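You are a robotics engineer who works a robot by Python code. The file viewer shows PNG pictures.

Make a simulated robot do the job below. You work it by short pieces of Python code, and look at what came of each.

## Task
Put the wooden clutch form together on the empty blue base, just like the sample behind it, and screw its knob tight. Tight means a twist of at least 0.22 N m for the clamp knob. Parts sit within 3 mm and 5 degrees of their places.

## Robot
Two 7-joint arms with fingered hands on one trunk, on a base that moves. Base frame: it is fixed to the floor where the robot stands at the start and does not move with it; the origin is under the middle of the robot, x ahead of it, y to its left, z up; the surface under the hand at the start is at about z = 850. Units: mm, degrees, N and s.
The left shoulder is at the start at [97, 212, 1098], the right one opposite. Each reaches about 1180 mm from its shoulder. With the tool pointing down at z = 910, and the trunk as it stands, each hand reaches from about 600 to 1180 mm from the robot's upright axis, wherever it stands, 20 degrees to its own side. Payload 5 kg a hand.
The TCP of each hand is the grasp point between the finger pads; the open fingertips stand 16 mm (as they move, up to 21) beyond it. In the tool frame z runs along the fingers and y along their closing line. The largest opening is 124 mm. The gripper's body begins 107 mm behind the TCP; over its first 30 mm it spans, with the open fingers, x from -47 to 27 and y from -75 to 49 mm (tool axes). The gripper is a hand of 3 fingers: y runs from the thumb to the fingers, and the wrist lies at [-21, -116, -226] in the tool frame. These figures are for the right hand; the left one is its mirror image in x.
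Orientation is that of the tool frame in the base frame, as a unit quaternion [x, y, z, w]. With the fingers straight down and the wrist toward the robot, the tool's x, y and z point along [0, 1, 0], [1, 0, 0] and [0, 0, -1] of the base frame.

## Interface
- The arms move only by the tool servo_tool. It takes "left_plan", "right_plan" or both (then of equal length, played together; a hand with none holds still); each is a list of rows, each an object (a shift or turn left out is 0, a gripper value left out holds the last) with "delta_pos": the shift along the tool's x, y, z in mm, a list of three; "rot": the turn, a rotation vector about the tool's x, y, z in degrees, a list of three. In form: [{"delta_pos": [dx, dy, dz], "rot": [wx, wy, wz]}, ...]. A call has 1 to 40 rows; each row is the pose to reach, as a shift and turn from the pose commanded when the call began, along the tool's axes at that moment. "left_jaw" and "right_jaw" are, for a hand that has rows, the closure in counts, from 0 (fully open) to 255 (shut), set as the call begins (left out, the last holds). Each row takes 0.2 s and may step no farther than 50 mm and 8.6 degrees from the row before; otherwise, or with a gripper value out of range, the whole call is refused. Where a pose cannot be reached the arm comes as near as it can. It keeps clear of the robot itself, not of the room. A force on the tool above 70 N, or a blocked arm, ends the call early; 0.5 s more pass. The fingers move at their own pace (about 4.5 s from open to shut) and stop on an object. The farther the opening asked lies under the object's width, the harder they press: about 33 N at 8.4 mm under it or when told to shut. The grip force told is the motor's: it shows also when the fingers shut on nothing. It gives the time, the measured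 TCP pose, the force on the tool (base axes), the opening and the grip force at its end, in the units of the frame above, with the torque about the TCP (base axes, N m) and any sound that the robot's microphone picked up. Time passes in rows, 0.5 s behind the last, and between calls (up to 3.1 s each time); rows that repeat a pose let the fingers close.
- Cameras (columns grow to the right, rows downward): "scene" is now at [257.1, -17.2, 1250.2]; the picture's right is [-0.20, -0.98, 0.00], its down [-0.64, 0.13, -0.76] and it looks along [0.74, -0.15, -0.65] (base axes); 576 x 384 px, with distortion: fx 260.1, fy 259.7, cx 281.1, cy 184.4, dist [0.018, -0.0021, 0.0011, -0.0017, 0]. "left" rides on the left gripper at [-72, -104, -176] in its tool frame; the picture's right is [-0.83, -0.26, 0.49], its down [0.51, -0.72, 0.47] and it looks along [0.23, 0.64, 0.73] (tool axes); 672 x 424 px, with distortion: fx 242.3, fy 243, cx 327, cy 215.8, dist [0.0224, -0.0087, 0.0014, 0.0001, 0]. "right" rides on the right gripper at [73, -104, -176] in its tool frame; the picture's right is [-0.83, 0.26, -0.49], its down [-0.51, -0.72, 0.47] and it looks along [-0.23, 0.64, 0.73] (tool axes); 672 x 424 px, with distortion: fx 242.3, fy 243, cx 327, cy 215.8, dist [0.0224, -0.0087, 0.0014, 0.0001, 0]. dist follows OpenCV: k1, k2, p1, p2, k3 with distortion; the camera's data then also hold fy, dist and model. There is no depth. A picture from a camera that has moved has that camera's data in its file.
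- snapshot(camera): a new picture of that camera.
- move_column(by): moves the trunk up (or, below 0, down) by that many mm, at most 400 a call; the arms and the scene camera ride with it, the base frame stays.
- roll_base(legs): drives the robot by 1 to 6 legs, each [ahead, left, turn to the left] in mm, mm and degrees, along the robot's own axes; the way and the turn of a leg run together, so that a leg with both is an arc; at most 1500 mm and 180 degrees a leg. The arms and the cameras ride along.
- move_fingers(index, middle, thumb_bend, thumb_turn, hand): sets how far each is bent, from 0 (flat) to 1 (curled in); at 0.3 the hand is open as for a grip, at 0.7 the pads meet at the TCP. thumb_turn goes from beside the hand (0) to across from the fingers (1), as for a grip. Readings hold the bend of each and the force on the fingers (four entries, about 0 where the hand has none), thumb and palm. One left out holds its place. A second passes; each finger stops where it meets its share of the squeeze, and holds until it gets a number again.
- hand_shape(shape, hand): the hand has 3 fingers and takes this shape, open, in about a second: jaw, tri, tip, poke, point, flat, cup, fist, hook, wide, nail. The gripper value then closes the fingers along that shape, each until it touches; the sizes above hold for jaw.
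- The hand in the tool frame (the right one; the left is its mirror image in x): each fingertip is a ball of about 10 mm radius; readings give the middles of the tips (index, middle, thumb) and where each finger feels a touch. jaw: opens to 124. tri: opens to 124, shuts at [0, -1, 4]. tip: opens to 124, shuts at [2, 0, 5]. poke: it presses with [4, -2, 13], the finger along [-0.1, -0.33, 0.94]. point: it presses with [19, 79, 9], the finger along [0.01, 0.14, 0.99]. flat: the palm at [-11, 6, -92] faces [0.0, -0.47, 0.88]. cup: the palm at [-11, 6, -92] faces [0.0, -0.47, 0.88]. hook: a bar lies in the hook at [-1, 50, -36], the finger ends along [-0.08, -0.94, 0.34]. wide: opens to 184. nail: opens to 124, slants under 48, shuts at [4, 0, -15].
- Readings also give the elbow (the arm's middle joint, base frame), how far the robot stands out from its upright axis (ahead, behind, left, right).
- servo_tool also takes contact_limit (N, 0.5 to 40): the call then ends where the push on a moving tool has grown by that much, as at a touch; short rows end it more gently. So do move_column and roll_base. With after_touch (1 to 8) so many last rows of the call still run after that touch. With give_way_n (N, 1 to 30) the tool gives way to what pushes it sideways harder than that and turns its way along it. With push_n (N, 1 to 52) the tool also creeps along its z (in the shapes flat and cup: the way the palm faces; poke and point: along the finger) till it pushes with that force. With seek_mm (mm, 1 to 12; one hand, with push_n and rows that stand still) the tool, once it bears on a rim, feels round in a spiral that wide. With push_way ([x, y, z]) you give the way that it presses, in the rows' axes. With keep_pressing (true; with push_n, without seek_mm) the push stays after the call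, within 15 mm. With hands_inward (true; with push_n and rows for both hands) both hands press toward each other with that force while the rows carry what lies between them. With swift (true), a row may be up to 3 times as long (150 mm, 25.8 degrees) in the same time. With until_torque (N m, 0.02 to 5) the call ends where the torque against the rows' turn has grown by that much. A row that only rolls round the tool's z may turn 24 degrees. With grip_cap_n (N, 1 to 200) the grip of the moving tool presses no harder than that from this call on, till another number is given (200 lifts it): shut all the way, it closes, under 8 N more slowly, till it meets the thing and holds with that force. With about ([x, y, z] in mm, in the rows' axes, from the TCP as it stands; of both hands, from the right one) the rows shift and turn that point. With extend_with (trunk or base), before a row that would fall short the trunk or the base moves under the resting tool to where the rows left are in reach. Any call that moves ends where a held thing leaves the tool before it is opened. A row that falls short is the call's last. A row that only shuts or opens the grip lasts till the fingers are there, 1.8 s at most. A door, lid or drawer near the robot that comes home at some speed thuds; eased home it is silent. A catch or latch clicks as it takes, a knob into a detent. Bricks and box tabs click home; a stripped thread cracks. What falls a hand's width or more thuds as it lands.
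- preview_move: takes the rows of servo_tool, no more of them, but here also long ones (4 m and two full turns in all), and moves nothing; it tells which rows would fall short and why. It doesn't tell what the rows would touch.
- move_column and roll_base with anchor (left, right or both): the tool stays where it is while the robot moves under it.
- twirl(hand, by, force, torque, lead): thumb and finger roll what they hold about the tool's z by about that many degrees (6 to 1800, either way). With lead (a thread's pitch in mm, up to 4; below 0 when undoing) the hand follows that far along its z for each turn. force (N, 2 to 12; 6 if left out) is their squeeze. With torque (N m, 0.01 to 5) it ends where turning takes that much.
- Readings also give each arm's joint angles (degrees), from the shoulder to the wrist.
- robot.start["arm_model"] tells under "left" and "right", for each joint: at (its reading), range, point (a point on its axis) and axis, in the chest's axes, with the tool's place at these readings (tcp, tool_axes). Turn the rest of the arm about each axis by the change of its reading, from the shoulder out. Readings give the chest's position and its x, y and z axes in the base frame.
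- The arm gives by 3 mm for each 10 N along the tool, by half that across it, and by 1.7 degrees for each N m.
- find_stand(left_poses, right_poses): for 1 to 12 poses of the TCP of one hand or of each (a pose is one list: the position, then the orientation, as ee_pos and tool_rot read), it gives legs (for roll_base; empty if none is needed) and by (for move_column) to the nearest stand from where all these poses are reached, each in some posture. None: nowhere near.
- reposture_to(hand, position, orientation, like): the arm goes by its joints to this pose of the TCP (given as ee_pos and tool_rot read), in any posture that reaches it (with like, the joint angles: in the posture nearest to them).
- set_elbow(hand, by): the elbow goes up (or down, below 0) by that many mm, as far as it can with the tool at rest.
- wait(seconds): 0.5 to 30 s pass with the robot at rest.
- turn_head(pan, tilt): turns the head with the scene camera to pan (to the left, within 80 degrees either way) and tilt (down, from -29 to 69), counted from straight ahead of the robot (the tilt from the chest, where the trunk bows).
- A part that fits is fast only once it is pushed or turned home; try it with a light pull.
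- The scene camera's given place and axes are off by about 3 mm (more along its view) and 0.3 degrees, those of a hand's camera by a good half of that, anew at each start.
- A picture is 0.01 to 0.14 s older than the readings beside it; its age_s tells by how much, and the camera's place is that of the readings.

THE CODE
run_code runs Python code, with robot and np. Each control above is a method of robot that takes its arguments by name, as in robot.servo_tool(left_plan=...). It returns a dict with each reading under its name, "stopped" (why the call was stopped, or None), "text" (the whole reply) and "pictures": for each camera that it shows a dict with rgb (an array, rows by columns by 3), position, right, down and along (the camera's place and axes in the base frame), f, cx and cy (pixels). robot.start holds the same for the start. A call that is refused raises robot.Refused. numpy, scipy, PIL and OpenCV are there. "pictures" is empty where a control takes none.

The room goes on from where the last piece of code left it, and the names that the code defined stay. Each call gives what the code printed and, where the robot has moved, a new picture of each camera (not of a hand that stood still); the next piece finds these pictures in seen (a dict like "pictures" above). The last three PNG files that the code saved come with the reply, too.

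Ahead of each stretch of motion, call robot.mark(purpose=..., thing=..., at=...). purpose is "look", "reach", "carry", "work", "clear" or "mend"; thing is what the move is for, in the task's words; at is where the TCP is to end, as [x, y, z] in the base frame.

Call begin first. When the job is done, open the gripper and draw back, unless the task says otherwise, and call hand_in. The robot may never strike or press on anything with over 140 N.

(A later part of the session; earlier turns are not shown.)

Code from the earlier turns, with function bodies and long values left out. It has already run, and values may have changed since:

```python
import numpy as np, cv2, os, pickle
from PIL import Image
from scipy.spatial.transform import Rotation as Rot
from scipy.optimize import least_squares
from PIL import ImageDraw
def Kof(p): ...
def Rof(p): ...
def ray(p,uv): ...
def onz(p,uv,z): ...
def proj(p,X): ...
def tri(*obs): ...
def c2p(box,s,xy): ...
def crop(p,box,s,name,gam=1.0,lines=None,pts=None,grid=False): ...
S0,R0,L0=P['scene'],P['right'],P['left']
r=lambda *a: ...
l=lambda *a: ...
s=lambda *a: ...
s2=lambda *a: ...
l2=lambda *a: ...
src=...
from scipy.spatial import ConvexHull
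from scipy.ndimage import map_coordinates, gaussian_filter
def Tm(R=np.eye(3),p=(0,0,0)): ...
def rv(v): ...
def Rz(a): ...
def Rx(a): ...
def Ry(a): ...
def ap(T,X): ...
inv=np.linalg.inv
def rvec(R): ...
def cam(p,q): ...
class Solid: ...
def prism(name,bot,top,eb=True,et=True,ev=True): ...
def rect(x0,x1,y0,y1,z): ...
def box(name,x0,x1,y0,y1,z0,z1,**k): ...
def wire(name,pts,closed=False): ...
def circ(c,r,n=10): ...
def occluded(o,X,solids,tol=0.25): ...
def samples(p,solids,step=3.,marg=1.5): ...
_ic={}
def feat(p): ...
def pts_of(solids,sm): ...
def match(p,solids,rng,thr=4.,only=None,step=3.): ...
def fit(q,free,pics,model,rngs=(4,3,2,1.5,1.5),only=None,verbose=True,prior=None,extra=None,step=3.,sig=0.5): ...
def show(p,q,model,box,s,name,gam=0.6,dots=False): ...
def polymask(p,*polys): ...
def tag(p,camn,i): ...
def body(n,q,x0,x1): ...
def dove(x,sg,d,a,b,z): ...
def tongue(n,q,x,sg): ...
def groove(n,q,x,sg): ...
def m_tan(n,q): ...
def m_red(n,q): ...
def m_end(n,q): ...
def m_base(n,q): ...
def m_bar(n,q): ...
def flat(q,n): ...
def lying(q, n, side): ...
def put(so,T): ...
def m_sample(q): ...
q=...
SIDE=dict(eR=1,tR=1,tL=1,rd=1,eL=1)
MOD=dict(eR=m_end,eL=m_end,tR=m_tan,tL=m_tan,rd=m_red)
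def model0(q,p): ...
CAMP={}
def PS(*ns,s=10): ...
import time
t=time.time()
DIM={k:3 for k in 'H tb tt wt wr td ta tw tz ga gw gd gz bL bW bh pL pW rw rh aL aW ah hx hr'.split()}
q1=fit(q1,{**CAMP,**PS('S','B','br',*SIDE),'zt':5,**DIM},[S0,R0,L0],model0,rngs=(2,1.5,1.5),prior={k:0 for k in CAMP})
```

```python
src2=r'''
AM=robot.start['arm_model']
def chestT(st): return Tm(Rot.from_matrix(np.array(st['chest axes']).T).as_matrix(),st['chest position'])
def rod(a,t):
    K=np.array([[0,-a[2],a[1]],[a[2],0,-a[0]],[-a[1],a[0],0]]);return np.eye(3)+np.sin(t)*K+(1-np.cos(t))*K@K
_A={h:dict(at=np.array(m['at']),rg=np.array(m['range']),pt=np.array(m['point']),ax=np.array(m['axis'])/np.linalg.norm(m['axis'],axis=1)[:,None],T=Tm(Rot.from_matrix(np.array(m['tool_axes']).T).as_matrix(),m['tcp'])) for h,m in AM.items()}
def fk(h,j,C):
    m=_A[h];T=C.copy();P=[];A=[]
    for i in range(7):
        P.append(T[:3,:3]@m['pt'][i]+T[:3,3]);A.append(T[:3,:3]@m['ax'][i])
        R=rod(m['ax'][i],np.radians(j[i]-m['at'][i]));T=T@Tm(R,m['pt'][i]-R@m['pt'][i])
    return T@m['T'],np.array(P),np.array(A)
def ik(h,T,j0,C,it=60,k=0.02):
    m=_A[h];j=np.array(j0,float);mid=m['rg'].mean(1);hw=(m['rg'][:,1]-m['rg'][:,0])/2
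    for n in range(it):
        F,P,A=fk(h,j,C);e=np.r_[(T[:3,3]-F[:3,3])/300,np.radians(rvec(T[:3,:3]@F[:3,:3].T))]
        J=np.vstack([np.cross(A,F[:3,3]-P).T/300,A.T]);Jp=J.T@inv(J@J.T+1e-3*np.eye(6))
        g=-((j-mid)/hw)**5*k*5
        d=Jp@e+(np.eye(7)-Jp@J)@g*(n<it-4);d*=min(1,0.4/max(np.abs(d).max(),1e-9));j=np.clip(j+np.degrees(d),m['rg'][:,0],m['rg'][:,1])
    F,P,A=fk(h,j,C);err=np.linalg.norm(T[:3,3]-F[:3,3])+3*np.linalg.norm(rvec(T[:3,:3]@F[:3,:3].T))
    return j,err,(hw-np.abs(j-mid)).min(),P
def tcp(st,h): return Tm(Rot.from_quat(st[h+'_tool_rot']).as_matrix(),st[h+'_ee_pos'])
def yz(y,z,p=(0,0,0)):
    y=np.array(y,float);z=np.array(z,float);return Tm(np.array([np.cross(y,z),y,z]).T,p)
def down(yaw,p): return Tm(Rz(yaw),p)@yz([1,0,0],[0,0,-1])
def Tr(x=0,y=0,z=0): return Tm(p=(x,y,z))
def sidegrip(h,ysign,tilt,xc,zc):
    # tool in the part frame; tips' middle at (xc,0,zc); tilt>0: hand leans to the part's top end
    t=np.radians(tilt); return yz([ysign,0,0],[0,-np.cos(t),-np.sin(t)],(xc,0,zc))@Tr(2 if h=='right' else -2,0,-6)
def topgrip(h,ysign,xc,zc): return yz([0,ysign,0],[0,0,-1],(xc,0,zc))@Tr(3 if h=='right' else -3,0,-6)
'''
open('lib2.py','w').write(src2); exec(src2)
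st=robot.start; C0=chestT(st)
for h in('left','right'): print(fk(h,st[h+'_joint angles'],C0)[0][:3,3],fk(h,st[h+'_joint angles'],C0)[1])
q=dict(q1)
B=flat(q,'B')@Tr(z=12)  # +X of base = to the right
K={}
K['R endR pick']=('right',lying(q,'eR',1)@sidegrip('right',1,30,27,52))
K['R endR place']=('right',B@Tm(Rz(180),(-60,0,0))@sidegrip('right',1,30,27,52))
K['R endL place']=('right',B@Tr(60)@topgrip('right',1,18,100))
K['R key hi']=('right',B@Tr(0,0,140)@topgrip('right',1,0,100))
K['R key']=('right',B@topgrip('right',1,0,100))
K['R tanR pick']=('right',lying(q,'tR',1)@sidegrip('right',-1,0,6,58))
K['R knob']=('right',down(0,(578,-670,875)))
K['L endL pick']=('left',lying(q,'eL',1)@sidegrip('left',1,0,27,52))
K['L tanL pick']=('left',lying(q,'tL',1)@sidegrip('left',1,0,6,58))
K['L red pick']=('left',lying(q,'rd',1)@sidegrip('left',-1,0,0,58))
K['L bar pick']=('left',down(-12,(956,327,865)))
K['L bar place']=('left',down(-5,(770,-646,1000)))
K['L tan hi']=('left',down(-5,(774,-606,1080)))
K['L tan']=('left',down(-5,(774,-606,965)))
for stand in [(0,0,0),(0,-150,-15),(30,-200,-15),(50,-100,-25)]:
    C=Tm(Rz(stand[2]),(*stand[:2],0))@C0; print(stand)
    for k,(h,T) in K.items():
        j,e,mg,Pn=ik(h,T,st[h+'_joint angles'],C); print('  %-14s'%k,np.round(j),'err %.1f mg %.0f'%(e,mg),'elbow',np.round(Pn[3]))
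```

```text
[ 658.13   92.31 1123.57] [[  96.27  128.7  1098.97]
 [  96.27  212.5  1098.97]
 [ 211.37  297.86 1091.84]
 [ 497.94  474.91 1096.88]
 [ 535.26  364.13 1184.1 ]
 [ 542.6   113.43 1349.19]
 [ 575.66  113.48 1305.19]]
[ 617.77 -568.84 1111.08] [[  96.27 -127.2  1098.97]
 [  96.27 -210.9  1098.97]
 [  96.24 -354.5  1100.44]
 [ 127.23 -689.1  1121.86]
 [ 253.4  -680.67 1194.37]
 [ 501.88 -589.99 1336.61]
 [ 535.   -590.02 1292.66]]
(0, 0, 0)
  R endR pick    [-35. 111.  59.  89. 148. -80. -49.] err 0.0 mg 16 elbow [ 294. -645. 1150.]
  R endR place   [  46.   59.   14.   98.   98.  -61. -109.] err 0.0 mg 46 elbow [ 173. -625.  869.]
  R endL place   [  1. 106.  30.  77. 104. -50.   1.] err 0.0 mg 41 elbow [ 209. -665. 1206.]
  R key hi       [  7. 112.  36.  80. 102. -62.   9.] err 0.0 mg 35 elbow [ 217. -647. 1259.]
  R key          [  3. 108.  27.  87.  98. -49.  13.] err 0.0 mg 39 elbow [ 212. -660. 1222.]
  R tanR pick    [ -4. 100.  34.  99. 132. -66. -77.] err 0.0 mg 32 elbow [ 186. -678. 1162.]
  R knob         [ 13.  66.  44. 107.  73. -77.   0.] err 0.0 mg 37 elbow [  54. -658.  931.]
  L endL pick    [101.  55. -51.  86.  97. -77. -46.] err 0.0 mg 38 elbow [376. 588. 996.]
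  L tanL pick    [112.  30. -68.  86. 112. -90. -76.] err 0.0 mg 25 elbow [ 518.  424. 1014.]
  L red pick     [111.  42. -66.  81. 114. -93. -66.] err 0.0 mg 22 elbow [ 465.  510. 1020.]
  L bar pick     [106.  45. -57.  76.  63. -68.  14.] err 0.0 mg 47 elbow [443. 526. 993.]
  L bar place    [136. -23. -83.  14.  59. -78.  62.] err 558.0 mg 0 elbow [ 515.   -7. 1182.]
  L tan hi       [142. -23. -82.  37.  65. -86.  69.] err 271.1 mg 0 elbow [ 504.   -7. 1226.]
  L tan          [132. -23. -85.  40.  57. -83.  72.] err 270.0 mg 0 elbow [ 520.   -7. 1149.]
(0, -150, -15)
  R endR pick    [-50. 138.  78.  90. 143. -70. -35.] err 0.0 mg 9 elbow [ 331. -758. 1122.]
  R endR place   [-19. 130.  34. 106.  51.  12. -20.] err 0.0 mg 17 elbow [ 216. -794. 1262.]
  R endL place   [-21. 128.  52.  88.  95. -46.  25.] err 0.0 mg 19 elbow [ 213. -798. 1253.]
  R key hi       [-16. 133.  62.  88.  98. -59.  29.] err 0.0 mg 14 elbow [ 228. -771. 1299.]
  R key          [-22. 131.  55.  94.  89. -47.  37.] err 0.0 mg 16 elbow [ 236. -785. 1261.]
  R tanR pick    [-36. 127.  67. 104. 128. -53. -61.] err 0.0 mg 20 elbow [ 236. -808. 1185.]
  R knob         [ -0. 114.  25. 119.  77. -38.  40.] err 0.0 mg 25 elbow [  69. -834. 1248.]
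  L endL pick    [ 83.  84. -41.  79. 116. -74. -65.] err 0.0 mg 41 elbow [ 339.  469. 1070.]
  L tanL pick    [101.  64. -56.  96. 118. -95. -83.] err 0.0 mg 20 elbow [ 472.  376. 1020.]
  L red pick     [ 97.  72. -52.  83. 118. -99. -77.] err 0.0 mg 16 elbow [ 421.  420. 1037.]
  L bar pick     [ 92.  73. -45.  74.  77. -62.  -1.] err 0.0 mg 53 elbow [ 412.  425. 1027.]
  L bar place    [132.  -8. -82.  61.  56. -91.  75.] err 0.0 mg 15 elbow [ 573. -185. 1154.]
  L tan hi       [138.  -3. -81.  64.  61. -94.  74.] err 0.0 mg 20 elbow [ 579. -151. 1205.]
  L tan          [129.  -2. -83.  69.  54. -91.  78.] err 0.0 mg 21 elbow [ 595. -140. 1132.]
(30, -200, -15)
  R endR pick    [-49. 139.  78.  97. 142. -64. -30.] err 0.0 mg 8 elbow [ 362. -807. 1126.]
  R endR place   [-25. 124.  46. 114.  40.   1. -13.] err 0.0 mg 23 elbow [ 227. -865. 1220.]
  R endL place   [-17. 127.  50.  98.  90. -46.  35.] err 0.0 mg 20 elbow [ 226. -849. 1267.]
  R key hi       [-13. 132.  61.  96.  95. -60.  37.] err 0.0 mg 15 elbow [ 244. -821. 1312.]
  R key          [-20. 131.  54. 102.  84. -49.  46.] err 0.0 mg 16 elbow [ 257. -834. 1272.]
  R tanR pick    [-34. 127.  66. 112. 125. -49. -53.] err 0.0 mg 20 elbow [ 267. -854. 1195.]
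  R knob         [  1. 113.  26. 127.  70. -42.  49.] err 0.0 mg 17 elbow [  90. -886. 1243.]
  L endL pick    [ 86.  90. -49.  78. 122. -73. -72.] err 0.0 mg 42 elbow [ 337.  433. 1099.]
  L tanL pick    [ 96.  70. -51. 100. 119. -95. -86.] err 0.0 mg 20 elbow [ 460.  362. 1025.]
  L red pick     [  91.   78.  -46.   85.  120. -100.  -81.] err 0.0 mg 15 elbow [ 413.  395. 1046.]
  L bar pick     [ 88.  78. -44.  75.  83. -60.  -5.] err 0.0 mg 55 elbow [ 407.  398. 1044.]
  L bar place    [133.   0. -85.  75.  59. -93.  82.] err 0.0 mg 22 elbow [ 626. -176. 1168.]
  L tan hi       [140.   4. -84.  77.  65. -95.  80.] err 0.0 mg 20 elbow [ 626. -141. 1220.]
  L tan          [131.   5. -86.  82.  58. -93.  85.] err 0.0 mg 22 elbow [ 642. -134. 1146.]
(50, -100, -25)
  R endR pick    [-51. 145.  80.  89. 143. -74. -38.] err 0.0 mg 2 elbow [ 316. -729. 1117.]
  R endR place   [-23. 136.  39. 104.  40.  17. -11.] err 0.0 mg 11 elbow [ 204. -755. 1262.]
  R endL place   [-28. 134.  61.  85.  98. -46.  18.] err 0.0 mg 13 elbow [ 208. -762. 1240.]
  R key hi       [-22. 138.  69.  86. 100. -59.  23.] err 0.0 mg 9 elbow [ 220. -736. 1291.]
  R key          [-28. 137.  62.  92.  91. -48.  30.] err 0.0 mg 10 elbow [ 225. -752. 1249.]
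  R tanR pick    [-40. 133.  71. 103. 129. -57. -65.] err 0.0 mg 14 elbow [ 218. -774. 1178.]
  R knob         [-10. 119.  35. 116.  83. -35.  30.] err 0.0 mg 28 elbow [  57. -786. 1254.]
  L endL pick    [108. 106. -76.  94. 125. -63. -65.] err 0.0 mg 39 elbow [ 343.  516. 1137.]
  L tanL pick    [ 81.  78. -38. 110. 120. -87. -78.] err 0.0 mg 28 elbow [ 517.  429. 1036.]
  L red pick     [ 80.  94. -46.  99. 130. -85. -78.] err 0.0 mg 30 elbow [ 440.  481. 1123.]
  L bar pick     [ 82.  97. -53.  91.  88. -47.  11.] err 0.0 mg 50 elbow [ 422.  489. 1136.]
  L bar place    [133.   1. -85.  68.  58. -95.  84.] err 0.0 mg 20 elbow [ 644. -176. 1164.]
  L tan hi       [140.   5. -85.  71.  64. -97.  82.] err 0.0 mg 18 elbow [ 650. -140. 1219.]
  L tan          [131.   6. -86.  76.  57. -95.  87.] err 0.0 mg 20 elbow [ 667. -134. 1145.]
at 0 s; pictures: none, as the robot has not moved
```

```python
def HO(pos,phi,th,sx):
    # part pose at the hand-over: top points right/up; sx=+1: part +X away from the robot
    return Tm(Rz(phi)@Rx(th),pos)@Tm(Rz(0 if sx>0 else 180))
def lerp(A,B,t): return Tm(rv(rvec(B[:3,:3]@A[:3,:3].T)*t)@A[:3,:3],A[:3,3]*(1-t)+B[:3,3]*t)
def sim(h,seq,C,j,pr=True):
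    A=fk(h,j,C)[0];worst=99;tot=0
    for k,T in seq:
        m=99;E=0
        for t in np.linspace(0,1,9)[1:]:
            j2,e,mg,Pn=ik(h,lerp(A,T,t),j,C,it=10);m=min(m,mg);E=max(E,e);tot+=np.abs(j2-j).sum();j=j2
        A=T;worst=min(worst,m if E<3 else -E)
        if pr: print('  %-10s'%k,np.round(j),'err %.1f mg %.0f'%(E,m),'elbow',np.round(Pn[3]),'wrist',np.round(Pn[5]))
    return worst,tot
def seqs(pos,phi,th):
    Hh=HO(pos,phi,th,1);gl=Hh@sidegrip('left',1,0,0,55);gr=Hh@topgrip('right',1,0,100)
    Ls=[('tanL',lying(q,'tL',1)@sidegrip('left',-1,0,6,58)),('ho',gl),('endL',K['L endL pick'][1]),('ho',gl),('tanR',lying(q,'tR',1)@sidegrip('left',1,0,6,58)),('ho',gl),('red',lying(q,'rd',1)@sidegrip('left',1,0,0,58)),('ho',gl),('bar',K['L bar pick'][1]),('barp',K['L bar place'][1])]
    Rs=[('endR',lying(q,'eR',1)@sidegrip('right',1,25,27,52)),('endRp',B@Tm(Rz(180),(-60,0,0))@sidegrip('right',1,25,27,52)),('ho',gr),('hi',K['R key hi'][1]),('key',K['R key'][1]),('ho',gr),('endLp',K['R endL place'][1]),('knob',K['R knob'][1])]
    return Ls,Rs
for stand in [(-40,-200,0),(-40,-160,-8),(-20,-120,-12),(0,0,-20)]:
  C=Tm(Rz(stand[2]),(*stand[:2],0))@C0
  for pos in [(690,-420,1060),(700,-100,1060)]:
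    for phi,th in [(0,45),(-20,45),(-20,30),(-40,30)]:
        Ls,Rs=seqs(pos,phi,th)
        print(stand,pos,phi,th,np.round(sim('left',Ls,C,np.array(st['left_joint angles']),0)),np.round(sim('right',Rs,C,np.array(st['right_joint angles']),0)))
```

```text
(-40, -200, 0) (690, -420, 1060) 0 45 [ -27. 2415.] [ -22. 2027.]
(-40, -200, 0) (690, -420, 1060) -20 45 [ -29. 2215.] [ -14. 1777.]
(-40, -200, 0) (690, -420, 1060) -20 30 [ -29. 2329.] [  13. 1570.]
(-40, -200, 0) (690, -420, 1060) -40 30 [ -31. 2255.] [  17. 1359.]
(-40, -200, 0) (700, -100, 1060) 0 45 [ -29. 2239.] [   6. 1955.]
(-40, -200, 0) (700, -100, 1060) -20 45 [ -30. 2163.] [  17. 1710.]
(-40, -200, 0) (700, -100, 1060) -20 30 [ -31. 2355.] [  12. 1546.]
(-40, -200, 0) (700, -100, 1060) -40 30 [ -31. 2316.] [  10. 1350.]
(-40, -160, -8) (690, -420, 1060) 0 45 [   3. 2443.] [  -7. 2001.]
(-40, -160, -8) (690, -420, 1060) -20 45 [   3. 2223.] [  -4. 1801.]
(-40, -160, -8) (690, -420, 1060) -20 30 [   2. 2335.] [  12. 1621.]
(-40, -160, -8) (690, -420, 1060) -40 30 [   2. 2273.] [  14. 1446.]
(-40, -160, -8) (700, -100, 1060) 0 45 [   1. 2238.] [   3. 1907.]
(-40, -160, -8) (700, -100, 1060) -20 45 [   1. 2171.] [  12. 1711.]
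(-40, -160, -8) (700, -100, 1060) -20 30 [   0. 2373.] [   6. 1572.]
(-40, -160, -8) (700, -100, 1060) -40 30 [   0. 2336.] [ -64. 1484.]
(-20, -120, -12) (690, -420, 1060) 0 45 [   1. 2498.] [  -6. 1980.]
(-20, -120, -12) (690, -420, 1060) -20 45 [   0. 2266.] [  -5. 1790.]
(-20, -120, -12) (690, -420, 1060) -20 30 [  -5. 2371.] [  11. 1626.]
(-20, -120, -12) (690, -420, 1060) -40 30 [  -4. 2314.] [  12. 1462.]
(-20, -120, -12) (700, -100, 1060) 0 45 [  -8. 2254.] [   3. 1877.]
(-20, -120, -12) (700, -100, 1060) -20 45 [ -11. 2191.] [  12. 1708.]
(-20, -120, -12) (700, -100, 1060) -20 30 [ -17. 2406.] [   6. 1568.]
(-20, -120, -12) (700, -100, 1060) -40 30 [ -18. 2384.] [ -19. 1428.]
(0, 0, -20) (690, -420, 1060) 0 45 [-267. 2660.] [   0. 1934.]
(0, 0, -20) (690, -420, 1060) -20 45 [-141. 2407.] [   0. 1730.]
(0, 0, -20) (690, -420, 1060) -20 30 [-125. 2511.] [   4. 1598.]
(0, 0, -20) (690, -420, 1060) -40 30 [-210. 2454.] [   4. 1470.]
(0, 0, -20) (700, -100, 1060) 0 45 [-124. 2377.] [   1. 1772.]
(0, 0, -20) (700, -100, 1060) -20 45 [-178. 2264.] [   4. 1681.]
(0, 0, -20) (700, -100, 1060) -20 30 [-198. 2463.] [   4. 1537.]
(0, 0, -20) (700, -100, 1060) -40 30 [-213. 2505.] [   4. 1444.]
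at 0 s; pictures: none, as the robot has not moved
```

```python
for stand in [(-60,-260,0),(-50,-220,-8)]:
    C=Tm(Rz(stand[2]),(*stand[:2],0))@C0
    Ls,Rs=seqs((690,-420,1060),-35,35);print(stand)
    sim('left',Ls,C,np.array(st['left_joint angles']));print();sim('right',Rs,C,np.array(st['right_joint angles']))
```

```text
(-60, -260, 0)
  tanL       [123.  52. -85. 109.  52. -98. 104.] err 0.0 mg 6 elbow [ 361.  305. 1086.] wrist [ 632.  -45. 1107.]
  ho         [114.  24. -58.  93. 100. -58.  46.] err 0.0 mg 23 elbow [ 480.  120. 1025.] wrist [ 692. -215. 1222.]
  endL       [113.  49. -51.  38.  98. -91. -83.] err 0.0 mg 24 elbow [ 369.  294. 1047.] wrist [ 780.  448. 1111.]
  ho         [112.  23. -55.  93.  98. -59.  47.] err 0.0 mg 25 elbow [ 480.  114. 1014.] wrist [ 692. -215. 1222.]
  tanR       [111.  13. -69.  90.  88. -72. -29.] err 0.0 mg 36 elbow [498.  24. 989.] wrist [ 659. -371. 1111.]
  ho         [111.  22. -53.  93.  96. -61.  47.] err 0.0 mg 36 elbow [ 480.  107. 1003.] wrist [ 692. -215. 1222.]
  red        [ 125.   53.  -87.   89.   55. -106.  101.] err 0.0 mg 9 elbow [ 354.  312. 1096.] wrist [ 731.   79. 1111.]
  ho         [114.  24. -58.  93. 100. -57.  46.] err 0.0 mg 14 elbow [ 480.  121. 1027.] wrist [ 692. -215. 1222.]
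  bar        [118.  38. -58.  26.  81. -63. -31.] err 0.0 mg 24 elbow [ 431.  224. 1063.] wrist [ 847.  372. 1090.]
  barp       [129. -16. -77.  55.  53. -86.  64.] err 0.0 mg 7 elbow [ 484. -216. 1137.] wrist [ 657. -615. 1225.]

  endR       [-40. 131.  65.  96. 145. -57. -33.] err 0.0 mg 16 elbow [ 365. -813. 1171.] wrist [ 702. -545. 1070.]
  endRp      [-39. 109.  63. 113.  46.  -8. -29.] err 0.0 mg 19 elbow [ 220. -913. 1132.] wrist [ 567. -658. 1028.]
  ho         [ 22. 138.   6. 113.  49.  32.  70.] err 0.0 mg 9 elbow [ 153. -791. 1437.] wrist [ 542. -664. 1265.]
  hi         [ 13. 147.  -7.  96. -11.  22. 172.] err 149.7 mg 0 elbow [ 225. -735. 1452.] wrist [ 617. -773. 1248.]
  key        [  3. 147.  -8. 101.  -4.   8. 171.] err 154.4 mg 0 elbow [ 280. -736. 1416.] wrist [ 608. -759. 1120.]
  ho         [ 14. 120.  26. 113.   1.  23. 110.] err 92.1 mg 0 elbow [ 158. -879. 1321.] wrist [ 542. -664. 1265.]
  endLp      [  3. 147. -12.  97.   8.  12. 153.] err 119.4 mg 0 elbow [ 277. -738. 1417.] wrist [ 609. -807. 1131.]
  knob       [ 16. 145. -14. 126.  33. -11. 110.] err 100.7 mg 0 elbow [ 199. -752. 1452.] wrist [ 462. -691. 1101.]
(-50, -220, -8)
  tanL       [ 123.   60.  -85.  115.   53. -101.  109.] err 0.0 mg 5 elbow [ 398.  331. 1088.] wrist [ 632.  -45. 1107.]
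  ho         [114.  32. -59.  98.  97. -54.  53.] err 0.0 mg 20 elbow [ 519.  147. 1034.] wrist [ 692. -215. 1222.]
  endL       [102.  64. -46.  55. 103. -87. -74.] err 0.0 mg 28 elbow [ 353.  362. 1030.] wrist [ 780.  448. 1111.]
  ho         [111.  31. -55.  98.  94. -58.  53.] err 0.0 mg 29 elbow [ 520.  136. 1013.] wrist [ 692. -215. 1222.]
  tanR       [110.  19. -68.  94.  86. -71. -24.] err 0.0 mg 42 elbow [538.  38. 988.] wrist [ 659. -371. 1111.]
  ho         [109.  29. -52.  98.  93. -60.  53.] err 0.0 mg 43 elbow [520. 127. 999.] wrist [ 692. -215. 1222.]
  red        [ 122.   63.  -84.   97.   55. -111.  105.] err 0.0 mg 4 elbow [ 379.  348. 1088.] wrist [ 731.   79. 1111.]
  ho         [114.  32. -59.  98.  97. -55.  53.] err 0.0 mg 10 elbow [ 519.  147. 1034.] wrist [ 692. -215. 1222.]
  bar        [110.  56. -58.  49.  81. -63. -17.] err 0.0 mg 45 elbow [ 411.  314. 1039.] wrist [ 847.  372. 1090.]
  barp       [129. -10. -77.  58.  51. -89.  68.] err 0.0 mg 13 elbow [ 518. -204. 1133.] wrist [ 657. -615. 1225.]

  endR       [-43. 138.  70.  91. 145. -61. -35.] err 0.0 mg 9 elbow [ 343. -788. 1159.] wrist [ 702. -545. 1070.]
  endRp      [-40. 118.  63. 109.  73.  -4. -55.] err 0.0 mg 12 elbow [ 203. -882. 1144.] wrist [ 567. -658. 1028.]
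  ho         [-30. 114.  80. 109. 139. -33. -37.] err 0.0 mg 25 elbow [ 167. -888. 1190.] wrist [ 542. -664. 1265.]
  hi         [-13. 133.  56.  88.  97. -58.  35.] err 0.0 mg 14 elbow [ 239. -808. 1315.] wrist [ 654. -654. 1332.]
  key        [-23. 129.  57.  94.  84. -51.  44.] err 0.0 mg 15 elbow [ 252. -832. 1250.] wrist [ 654. -654. 1192.]
  ho         [-34. 114.  85. 109. 136. -34. -35.] err 0.0 mg 21 elbow [ 170. -890. 1178.] wrist [ 542. -664. 1265.]
  endLp      [-20. 126.  51.  90.  90. -48.  33.] err 0.0 mg 21 elbow [ 223. -847. 1251.] wrist [ 647. -732. 1192.]
  knob       [-12. 106.  42. 122.  69. -50.  47.] err 0.0 mg 22 elbow [  86. -909. 1186.] wrist [ 462. -691. 1101.]
at 0 s; pictures: none, as the robot has not moved
```

```python
def sim(h,seq,C,j,pr=True,n=6):
    A=fk(h,j,C)[0];worst=99;tot=0
    for i,(k,T) in enumerate(seq):
        m=99;E=0
        for t in np.linspace(0,1,n+1)[1:]:
            j2,e,mg,Pn=ik(h,lerp(A,T,t),j,C,it=9);mg=min(mg,abs(j2[5]));m=min(m,mg) if i else mg;E=max(E,e) if i else e;tot+=np.abs(j2-j).sum();j=j2
        A=T;worst=min(worst,m if E<3 else -E)
        if pr: print('  %-10s'%k,np.round(j),'err %.1f mg %.0f'%(E,m),'elbow',np.round(Pn[3]),'wrist',np.round(Pn[5]))
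    return worst,tot
def seqs(pos,A=(-30,15),Cc=(35,15),D=(60,15)):
    def ho(a,sx,yl,yr):
        Hh=HO(pos,a[0],a[1],sx);return Hh@sidegrip('left',yl,0,0,55),Hh@topgrip('right',yr,0,100)
    la,ra=ho(A,1,1,1); lc,rc=ho(Cc,1,1,-1); ld,rd=ho(D,1,-1,-1)
    Ls=[('tanL',lying(q,'tL',1)@sidegrip('left',1,0,6,58)),('hoC',lc),('endL',K['L endL pick'][1]),('hoA',la),('tanR',lying(q,'tR',1)@sidegrip('left',1,0,6,58)),('hoA',la),('red',lying(q,'rd',1)@sidegrip('left',-1,0,0,58)),('hoD',ld),('bar',K['L bar pick'][1]),('barp',K['L bar place'][1])]
    Rs=[('endR',lying(q,'eR',1)@sidegrip('right',1,25,27,52)),('endRp',B@Tm(Rz(180),(-60,0,0))@sidegrip('right',1,25,27,52)),('hoC',rc),('hi',K['R key hi'][1]),('key',K['R key'][1]),('hoA',ra),('endLp',K['R endL place'][1]),('hoD',rd),('key',K['R key'][1]),('knob',K['R knob'][1])]
    return Ls,Rs
for stand in [(0,0,0),(-30,-120,-15)]:
    C=Tm(Rz(stand[2]),(*stand[:2],0))@C0
    Ls,Rs=seqs((720,-120,1020),D=(90,15));print(stand)
    sim('left',Ls,C,np.array(st['left_joint angles']));print();sim('right',Rs,C,np.array(st['right_joint angles']))
```

```text
(0, 0, 0)
  tanL       [109.  29. -62.  86. 108. -94. -74.] err 0.0 mg 21 elbow [517. 414. 988.] wrist [ 812.  107. 1111.]
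  hoC        [ 77.   6. -38. 129.  -4. -86. 111.] err 0.0 mg 15 elbow [433. 243. 758.] wrist [ 502.  -11. 1114.]
  endL       [ 98.  53. -46.  86.  94. -79. -45.] err 0.0 mg 15 elbow [379. 581. 978.] wrist [ 780.  448. 1111.]
  hoA        [ 96.  30. -46. 102. 102. -49.  50.] err 0.0 mg 34 elbow [480. 427. 906.] wrist [ 727.  124. 1114.]
  tanR       [116. -16. -75.  66.  83. -66. -24.] err 0.0 mg 7 elbow [ 542.   49. 1031.] wrist [ 659. -371. 1111.]
  hoA        [ 95.  29. -46. 102. 102. -49.  50.] err 0.0 mg 16 elbow [480. 425. 904.] wrist [ 727.  124. 1114.]
  red        [ 103.   38.  -52.   81.  105. -101.  -63.] err 0.0 mg 14 elbow [467. 488. 970.] wrist [ 838.  288. 1107.]
  hoD        [106.  27. -62. 127.  23. -67. -25.] err 0.0 mg 17 elbow [518. 398. 965.] wrist [ 516.   -4. 1152.]
  bar        [ 97.  38. -39.  76.  53. -76.   9.] err 0.0 mg 19 elbow [450. 492. 935.] wrist [ 847.  372. 1090.]
  barp       [133. -23. -71.  15.  45. -80.  61.] err 561.6 mg 0 elbow [ 518.   -6. 1169.] wrist [ 882. -246. 1245.]

  endR       [-20. 114.  40.  92. 152. -73. -55.] err 0.0 mg 12 elbow [ 289. -639. 1197.] wrist [ 702. -545. 1070.]
  endRp      [ -17.   90.   45.   99.  151.  -28. -144.] err 0.0 mg 13 elbow [ 130. -689. 1092.] wrist [ 567. -658. 1028.]
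  hoC        [-16. 144.  70.  98. 101. -99. 110.] err 0.0 mg 3 elbow [ 422. -461. 1346.] wrist [ 690. -109. 1370.]
  hi         [ -9. 107.  60.  80.  93. -69.  11.] err 0.0 mg 11 elbow [ 229. -659. 1206.] wrist [ 654. -654. 1332.]
  key        [-14. 103.  52.  87.  90. -56.  14.] err 0.0 mg 41 elbow [ 212. -671. 1168.] wrist [ 654. -654. 1192.]
  hoA        [-17. 121.  69. 110. 125. -45. -17.] err 0.0 mg 26 elbow [ 320. -605. 1256.] wrist [ 637. -300. 1310.]
  endLp      [-13. 102.  50.  77.  97. -56.   2.] err 0.0 mg 34 elbow [ 209. -672. 1167.] wrist [ 647. -732. 1192.]
  hoD        [-11. 143.  63.  98. 106. -75.  55.] err 0.0 mg 4 elbow [ 400. -470. 1365.] wrist [ 694. -138. 1370.]
  key        [-13. 103.  51.  87.  90. -56.  14.] err 0.0 mg 13 elbow [ 211. -671. 1170.] wrist [ 654. -654. 1192.]
  knob       [ -6.  72.  54. 107.  79. -68.   3.] err 0.0 mg 37 elbow [  32. -675.  994.] wrist [ 462. -691. 1101.]
(-30, -120, -15)
  tanL       [100.  57. -52.  91. 114. -98. -82.] err 0.0 mg 17 elbow [472. 367. 997.] wrist [ 812.  107. 1111.]
  hoC        [ 159.   66. -126.  142.  164.   68.    1.] err 191.2 mg 0 elbow [ 420.  418. 1206.] wrist [ 477.  -10. 1107.]
  endL       [  5. 121.  -5.  76. 164. -54. -94.] err 885.1 mg 0 elbow [ 375.  417. 1291.] wrist [ 780.  453. 1116.]
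  hoA        [-43. 109.  78. 106. 164. -34.   5.] err 6.2 mg 0 elbow [ 414.  437. 1130.] wrist [ 727.  124. 1114.]
  tanR       [-45. 147.  79.  95. 103. -44. -16.] err 185.1 mg 0 elbow [ 579.  176. 1162.] wrist [ 723. -241. 1116.]
  hoA        [-52. 109.  89. 106. 158. -35.  11.] err 53.3 mg 0 elbow [ 414.  438. 1106.] wrist [ 727.  124. 1114.]
  red        [-43. 110.  75.  79. 132. -88. -84.] err 0.0 mg 5 elbow [ 420.  432. 1130.] wrist [ 838.  288. 1107.]
  hoD        [-29. 112.  70. 137.  22. -44.   3.] err 0.0 mg 7 elbow [ 417.  427. 1178.] wrist [ 516.   -4. 1152.]
  bar        [-31. 111.  54.  71. 102. -43.   1.] err 0.0 mg 11 elbow [ 414.  433. 1159.] wrist [ 847.  372. 1090.]
  barp       [-41. 147.  85.  81.  67. -88.  93.] err 575.2 mg 0 elbow [ 574.  177. 1194.] wrist [ 802. -200. 1234.]

  endR       [-42. 140.  68.  86. 149. -68. -44.] err 0.0 mg 7 elbow [ 307. -718. 1168.] wrist [ 702. -545. 1070.]
  endRp      [ -57.  118.   85.  101.  125.  -16. -115.] err 0.0 mg 9 elbow [ 153. -806. 1084.] wrist [ 567. -658. 1028.]
  hoC        [ -48.  147.  131.  107.  164.  115. -136.] err 826.5 mg 0 elbow [ 343. -685. 1170.] wrist [ 489. -388. 1466.]
  hi         [ -66.  147.  147.   98.  164.  115. -172.] err 746.6 mg 0 elbow [ 341. -691. 1046.] wrist [ 571. -527. 1388.]
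  key        [ -66.  146.  147.  126.  164.  110. -151.] err 695.2 mg 0 elbow [ 335. -696. 1047.] wrist [ 401. -403. 1373.]
  hoA        [ -66.  147.  147.  144.  164.   95. -151.] err 839.6 mg 0 elbow [ 341. -691. 1046.] wrist [ 284. -349. 1322.]
  endLp      [ -66.  114.  126.  127.  164.   84. -136.] err 942.5 mg 0 elbow [ 111. -817. 1076.] wrist [ 410. -544. 1256.]
  hoD        [ -52.  147.  143.  114.  164.  115. -172.] err 914.1 mg 0 elbow [ 343. -689. 1143.] wrist [ 422. -407. 1475.]
  key        [ -66.  147.  147.  126.  164.  110. -151.] err 819.4 mg 0 elbow [ 339. -692. 1046.] wrist [ 406. -402. 1374.]
  knob       [ -61.   93.  112.  144.  164.   79. -129.] err 1051.1 mg 0 elbow [ -55. -824. 1105.] wrist [ 287. -553. 1180.]
at 0 s; pictures: none, as the robot has not moved
```

```python
rng=np.random.default_rng(0)
Ts=inv(flat(q,'S'))
def dS(X):
    X=ap(Ts,X); d=np.maximum(np.abs(X-[0,0,75])-[112,35,75],0); d2=np.maximum(np.abs(X-[0,0,160])-[25,25,20],0)
    return np.minimum(np.linalg.norm(d,axis=-1),np.linalg.norm(d2,axis=-1))
def handpts(h,T,Pn=None):
    m=1 if h=='right' else -1
    L=[((0,-50,0),15),((0,50,0),30),((0,-55,-60),18),((-5*m,55,-70),35),((-10*m,-15,-125),55),((-21*m,-80,-180),50),((-21*m,-116,-226),55),((73*m,-104,-176),30)]
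    X=[ap(T,a) for a,b in L];r=[b for a,b in L]
    if Pn is not None:
        for t in np.linspace(0,1,6): X.append(Pn[3]*t+Pn[5]*(1-t)); r.append(60)
    return np.array(X),np.array(r)
def clear(h,T,Pn):
    X,r=handpts(h,T,Pn); return min((dS(X)-r).min(),(X[:,2]-r-850).min())
jL=np.array(st['left_joint angles']);jR=np.array(st['right_joint angles'])
jRk=ik('right',K['R key hi'][1],jR,C0)[0]
def search(n,yl,yr,c,N=150):
    Tp=lying(q,n,1)@sidegrip('left',yl,0,0,55); jp,e,mg,_=ik('left',Tp,jL,C0); print(n,yl,yr,'pick',np.round(jp),round(e),round(mg))
    out=[]
    for i in range(N):
        pos=np.array([rng.uniform(680,900),rng.uniform(-450,-60),rng.uniform(950,1090)]);phi=c+rng.uniform(-40,40);th=rng.uniform(-10,45)
        Hh=HO(pos,phi,th,yl if c<60 else 1) if False else Tm(Rz(phi)@Rx(th),pos)
        a=Hh@sidegrip('left',yl,0,0,55);b=Hh@topgrip('right',yr,0,100)
        if dS(ap(Hh,[[0,0,0],[0,0,128]])).min()<70: continue
        j1,e1,m1,P1=ik('left',a,jp,C0,it=25);j2,e2,m2,P2=ik('right',b,jRk,C0,it=25)
        m=min(m1,m2,abs(j1[5])-10,abs(j2[5])-10);cl=min(clear('left',a,P1),clear('right',b,P2))
        if e1+e2<2 and cl>25: out.append((np.abs(j1-jp).sum()+np.abs(j2-jRk).sum()-8*min(m,22),np.round(pos),round(phi),round(th),round(m1),round(m2),round(cl),round(np.linalg.norm(rvec(inv(Tp)@a))),round(np.linalg.norm(rvec(inv(K['R key hi'][1])@b)))))
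    for o in sorted(out,key=lambda o:o[0])[:4]: print('   ',round(o[0]),*o[1:])
search('tL',1,-1,10,300);search('tL',-1,-1,150);search('eL',1,1,-30);search('tR',1,1,-30);search('rd',-1,-1,70,300);search('rd',1,1,-20)
```

```text
tL 1 -1 pick [113.  30. -68.  85. 112. -91. -77.] 0 24
    301 [ 830. -390.  995.] -26 45 22 21 68 113 117
    341 [ 699. -383. 1019.] -1 36 27 23 58 136 92
    348 [ 684. -358. 1072.] -2 41 28 22 106 134 95
    349 [ 706. -354. 1063.] 6 38 27 19 91 142 86
tL -1 -1 pick [ 135.   25. -100.  108.   66. -103.  131.] 0 12
    254 [ 699. -418. 1032.] 110 30 11 15 80 129 39
    285 [ 752. -154. 1024.] 111 13 23 6 35 135 29
    297 [ 758. -365. 1051.] 124 -1 4 28 71 132 39
    300 [ 687.  -72. 1029.] 117 8 12 6 84 133 32
eL 1 1 pick [100.  57. -50.  87.  98. -77. -47.] 0 38
    136 [ 724. -146. 1024.] -45 27 46 21 34 71 57
    153 [ 701. -394. 1044.] -51 24 20 34 60 73 50
    165 [ 823. -224. 1084.] -38 12 33 21 62 88 58
    177 [ 779. -330. 1089.] -63 19 14 35 101 76 37
tR 1 1 pick [117. -15. -77.  66.  86. -64. -24.] 0 8
    91 [ 775. -355. 1089.] -51 26 19 39 106 83 51
    97 [ 683. -419. 1064.] -51 25 19 35 90 83 50
    111 [ 774. -361. 1072.] -38 8 24 30 52 103 57
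    112 [ 709. -431. 1050.] -56 6 12 40 37 97 39
rd -1 -1 pick [111.  43. -66.  82. 114. -93. -65.] 0 22
    139 [ 698. -382. 1033.] 36 42 20 18 83 63 64
    166 [ 691. -371.  976.] 69 17 29 22 26 78 23
    169 [ 754. -433. 1075.] 59 19 23 15 81 77 32
    178 [ 722. -391. 1018.] 83 15 23 21 54 81 15
rd 1 1 pick [ 141.   34. -109.  100.   78. -107.  133.] 0 8
    235 [ 687. -190. 1065.] -26 28 37 20 60 114 74
    276 [ 790. -130. 1075.] -6 22 40 15 114 103 91
    276 [ 746.  -94. 1025.] -37 23 43 27 86 124 62
    280 [ 792.  -89. 1068.] -21 25 48 22 118 111 78
at 0 s; pictures: none, as the robot has not moved
```

```python
src3=r'''
from scipy.ndimage import gaussian_filter1d
def dense(Ts,v,w,blend=1.0):
    seg=[max(np.linalg.norm(b[:3,3]-a[:3,3])/v,np.linalg.norm(rvec(inv(a)@b))/w,1e-3) for a,b in zip(Ts,Ts[1:])]
    cs=np.r_[0,np.cumsum(seg)];N=400;P=[];Q=[]
    for s in np.linspace(0,cs[-1],N):
        i=min(np.searchsorted(cs,s,'right')-1,len(seg)-1);T=lerp(Ts[i],Ts[i+1],(s-cs[i])/seg[i]);P.append(T[:3,3]);qq=Rot.from_matrix(T[:3,:3]).as_quat()
        if Q and qq@Q[-1]<0: qq=-qq
        Q.append(qq)
    Z=np.c_[P,Q]
    if len(Ts)>2:
        sg=min(blend/cs[-1]*N,N/6);Z2=np.vstack([2*Z[0]-Z[:0:-1],Z,2*Z[-1]-Z[-2::-1]]);Z=gaussian_filter1d(Z2,sg,axis=0)[N-1:2*N-1]
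    R=Rot.from_quat(Z[:,3:]);d=np.maximum(np.linalg.norm(np.diff(Z[:,:3],axis=0),axis=1)/v,np.degrees((R[:-1].inv()*R[1:]).magnitude())/w)
    return Z,np.r_[0,np.cumsum(d+1e-9)]
def prof(n):
    v=np.minimum(1,np.minimum(np.arange(1,n+1),np.arange(n,0,-1))/2.5);return np.cumsum(v)/v.sum(),v.sum()
def paths(W,v=38,w=8,n=None,blend=0.7):
    D={h:dense([tcp(ST,h)]+list(Ts),v,w,blend) for h,Ts in W.items()}
    L=max(d[1][-1] for d in D.values());k=n or 1
    while prof(k)[1]<L:k+=1
    out={}
    for h,(Z,s) in D.items():
        z=np.array([np.interp(prof(k)[0]*s[-1],s,Z[:,i]) for i in range(7)]).T
        out[h]=[Tm(Rot.from_quat(a[3:]).as_matrix(),a[:3]) for a in z]
    return out
def rows(T0,Ts): return [dict(delta_pos=(inv(T0)@T)[:3,3].round(3).tolist(),rot=rvec(inv(T0)@T).round(3).tolist()) for T in Ts]
def brief(r,hs):
    print('t=%.1f stopped=%s'%(r['time'],r['stopped']),[l for l in r['text'].split('\n') if not any(l.startswith(k) for k in('left_','right_','time','trunk','robot x','stands','chest','head'))])
    for h in hs:
        print(' ',h,*['%s=%s'%(k[len(h)+1:],r[k]) for k in r if k.startswith(h+'_') and k[len(h)+1:] not in('shape',)])
def upd(r,hs=('left','right')):
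    global ST
    ST={**ST,**r};LOG.append({k:v for k,v in r.items() if k!='pictures'});brief(r,hs);return r
def check(W,**k):
    PP=paths(W,**k);r=robot.preview_move(**{h+'_plan':rows(tcp(ST,h),Ts) for h,Ts in PP.items()});print('rows',len(list(PP.values())[0]),r['text'])
    C=chestT(ST)
    for h,Ts in PP.items():
        j=np.array(ST[h+'_joint angles']);o=[]
        for T in Ts:
            j,e,mg,Pn=ik(h,T,j,C,it=7);X,rr=handpts(h,T,Pn);o.append((e,mg,(dS(X)-rr).min(),(X[2:,2]-rr[2:]-850).min()))
        o=np.array(o);print(' ',h,'err %.1f margin %.0f sample %.0f table %.0f'%(o[:,0].max(),*o[:,1:].min(0)),np.round(j),np.round(Pn[3]))
def go(W,v=38,w=8,n=None,blend=0.7,hold=0,**k):
    PP=paths(W,v,w,n,blend)
    return upd(robot.servo_tool(**{h+'_plan':rows(tcp(ST,h),Ts+[Ts[-1]]*hold) for h,Ts in PP.items()},**k),list(W))
def still(h,n,**k): return upd(robot.servo_tool(**{h+'_plan':[dict(delta_pos=[0,0,0])]*n},**k),[h])
def snap(c,i):
    r=robot.snapshot(camera=c);p=tag(r['pictures'][c],c,i);p['TL']=tcp(ST,'left');p['TR']=tcp(ST,'right');p['st']={k:v for k,v in ST.items() if k!='pictures'};PIC[i]=p;return p
def up(T,z): return Tr(z=z)@T
'''
open('lib3.py','w').write(src3); exec(src3)
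ST=dict(robot.start);LOG=[];PIC={'S0':S0,'R0':R0,'L0':L0}
G=lying(q,'eL',1)@sidegrip('left',1,0,26,52)
hov=G@Tr(z=-85)
print(G,hov)
check({'left':[hov@Tr(z=-60),hov]})
```

```text
[[  0.93   0.37   0.08 820.77]
 [  0.37  -0.93   0.03 340.61]
 [  0.09   0.    -1.   884.66]
 [  0.     0.     0.     1.  ]] [[  0.93   0.37   0.08 813.9 ]
 [  0.37  -0.93   0.03 337.88]
 [  0.09   0.    -1.   969.34]
 [  0.     0.     0.     1.  ]]
rows 12 every row is in reach
left fingertips at the last pose, as now bent (base frame): [[832.0, 269.0, 965.0], [855.0, 278.0, 966.0], [787.0, 405.0, 967.0]]
  left err 0.0 margin 5 sample 315 table 129 [110.  56. -54.  86. 100. -81. -42.] [ 384.  591. 1039.]
at 0 s; pictures: scene
```

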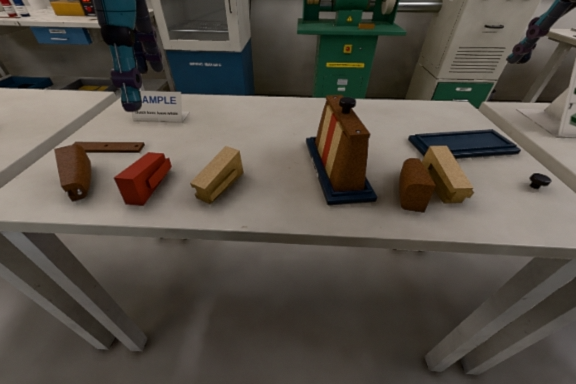

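```python
robot.mark(purpose='reach',thing='left brown end block',at=G[:3,3].round().tolist())
r=go({'left':[hov@Tr(z=-60),hov]},left_jaw=70)
L1=snap('left','L1');S1=snap('scene','S1')
show(L1,q,model0,(200,100,560,400),4,'a.png');crop(S1,(0,0,200,220),5,'b.png',0.7)
```

```text
t=3.0 stopped=None ["left joints allow a turn about the tool's z of: [130.0, -210.0]"]
  left ee_pos=[812.9, 337.1, 970.1] tool_rot=[0.982, 0.186, 0.041, -0.007] wrist_force=[0.1, 0.7, 0.0] wrist_torque=[-0.01, -0.02, 0.02] grip_width=91.2 gripper_force=0.1 bend=[0.41, 0.41, 0.4, 0.99] finger forces=[0.0, 0.0, 0.0, 0.0, 0.0, 0.1] fingertips=[[-8.3, 54.6, 5.4], [15.0, 53.5, 5.2], [-0.3, -56.1, 3.6]] joint angles=[105.2, 53.5, -46.4, 86.0, 96.7, -84.7, -41.7] elbow=[392.1, 581.0, 1012.9]
at 3 s; pictures: scene, left, a.png, b.png
```

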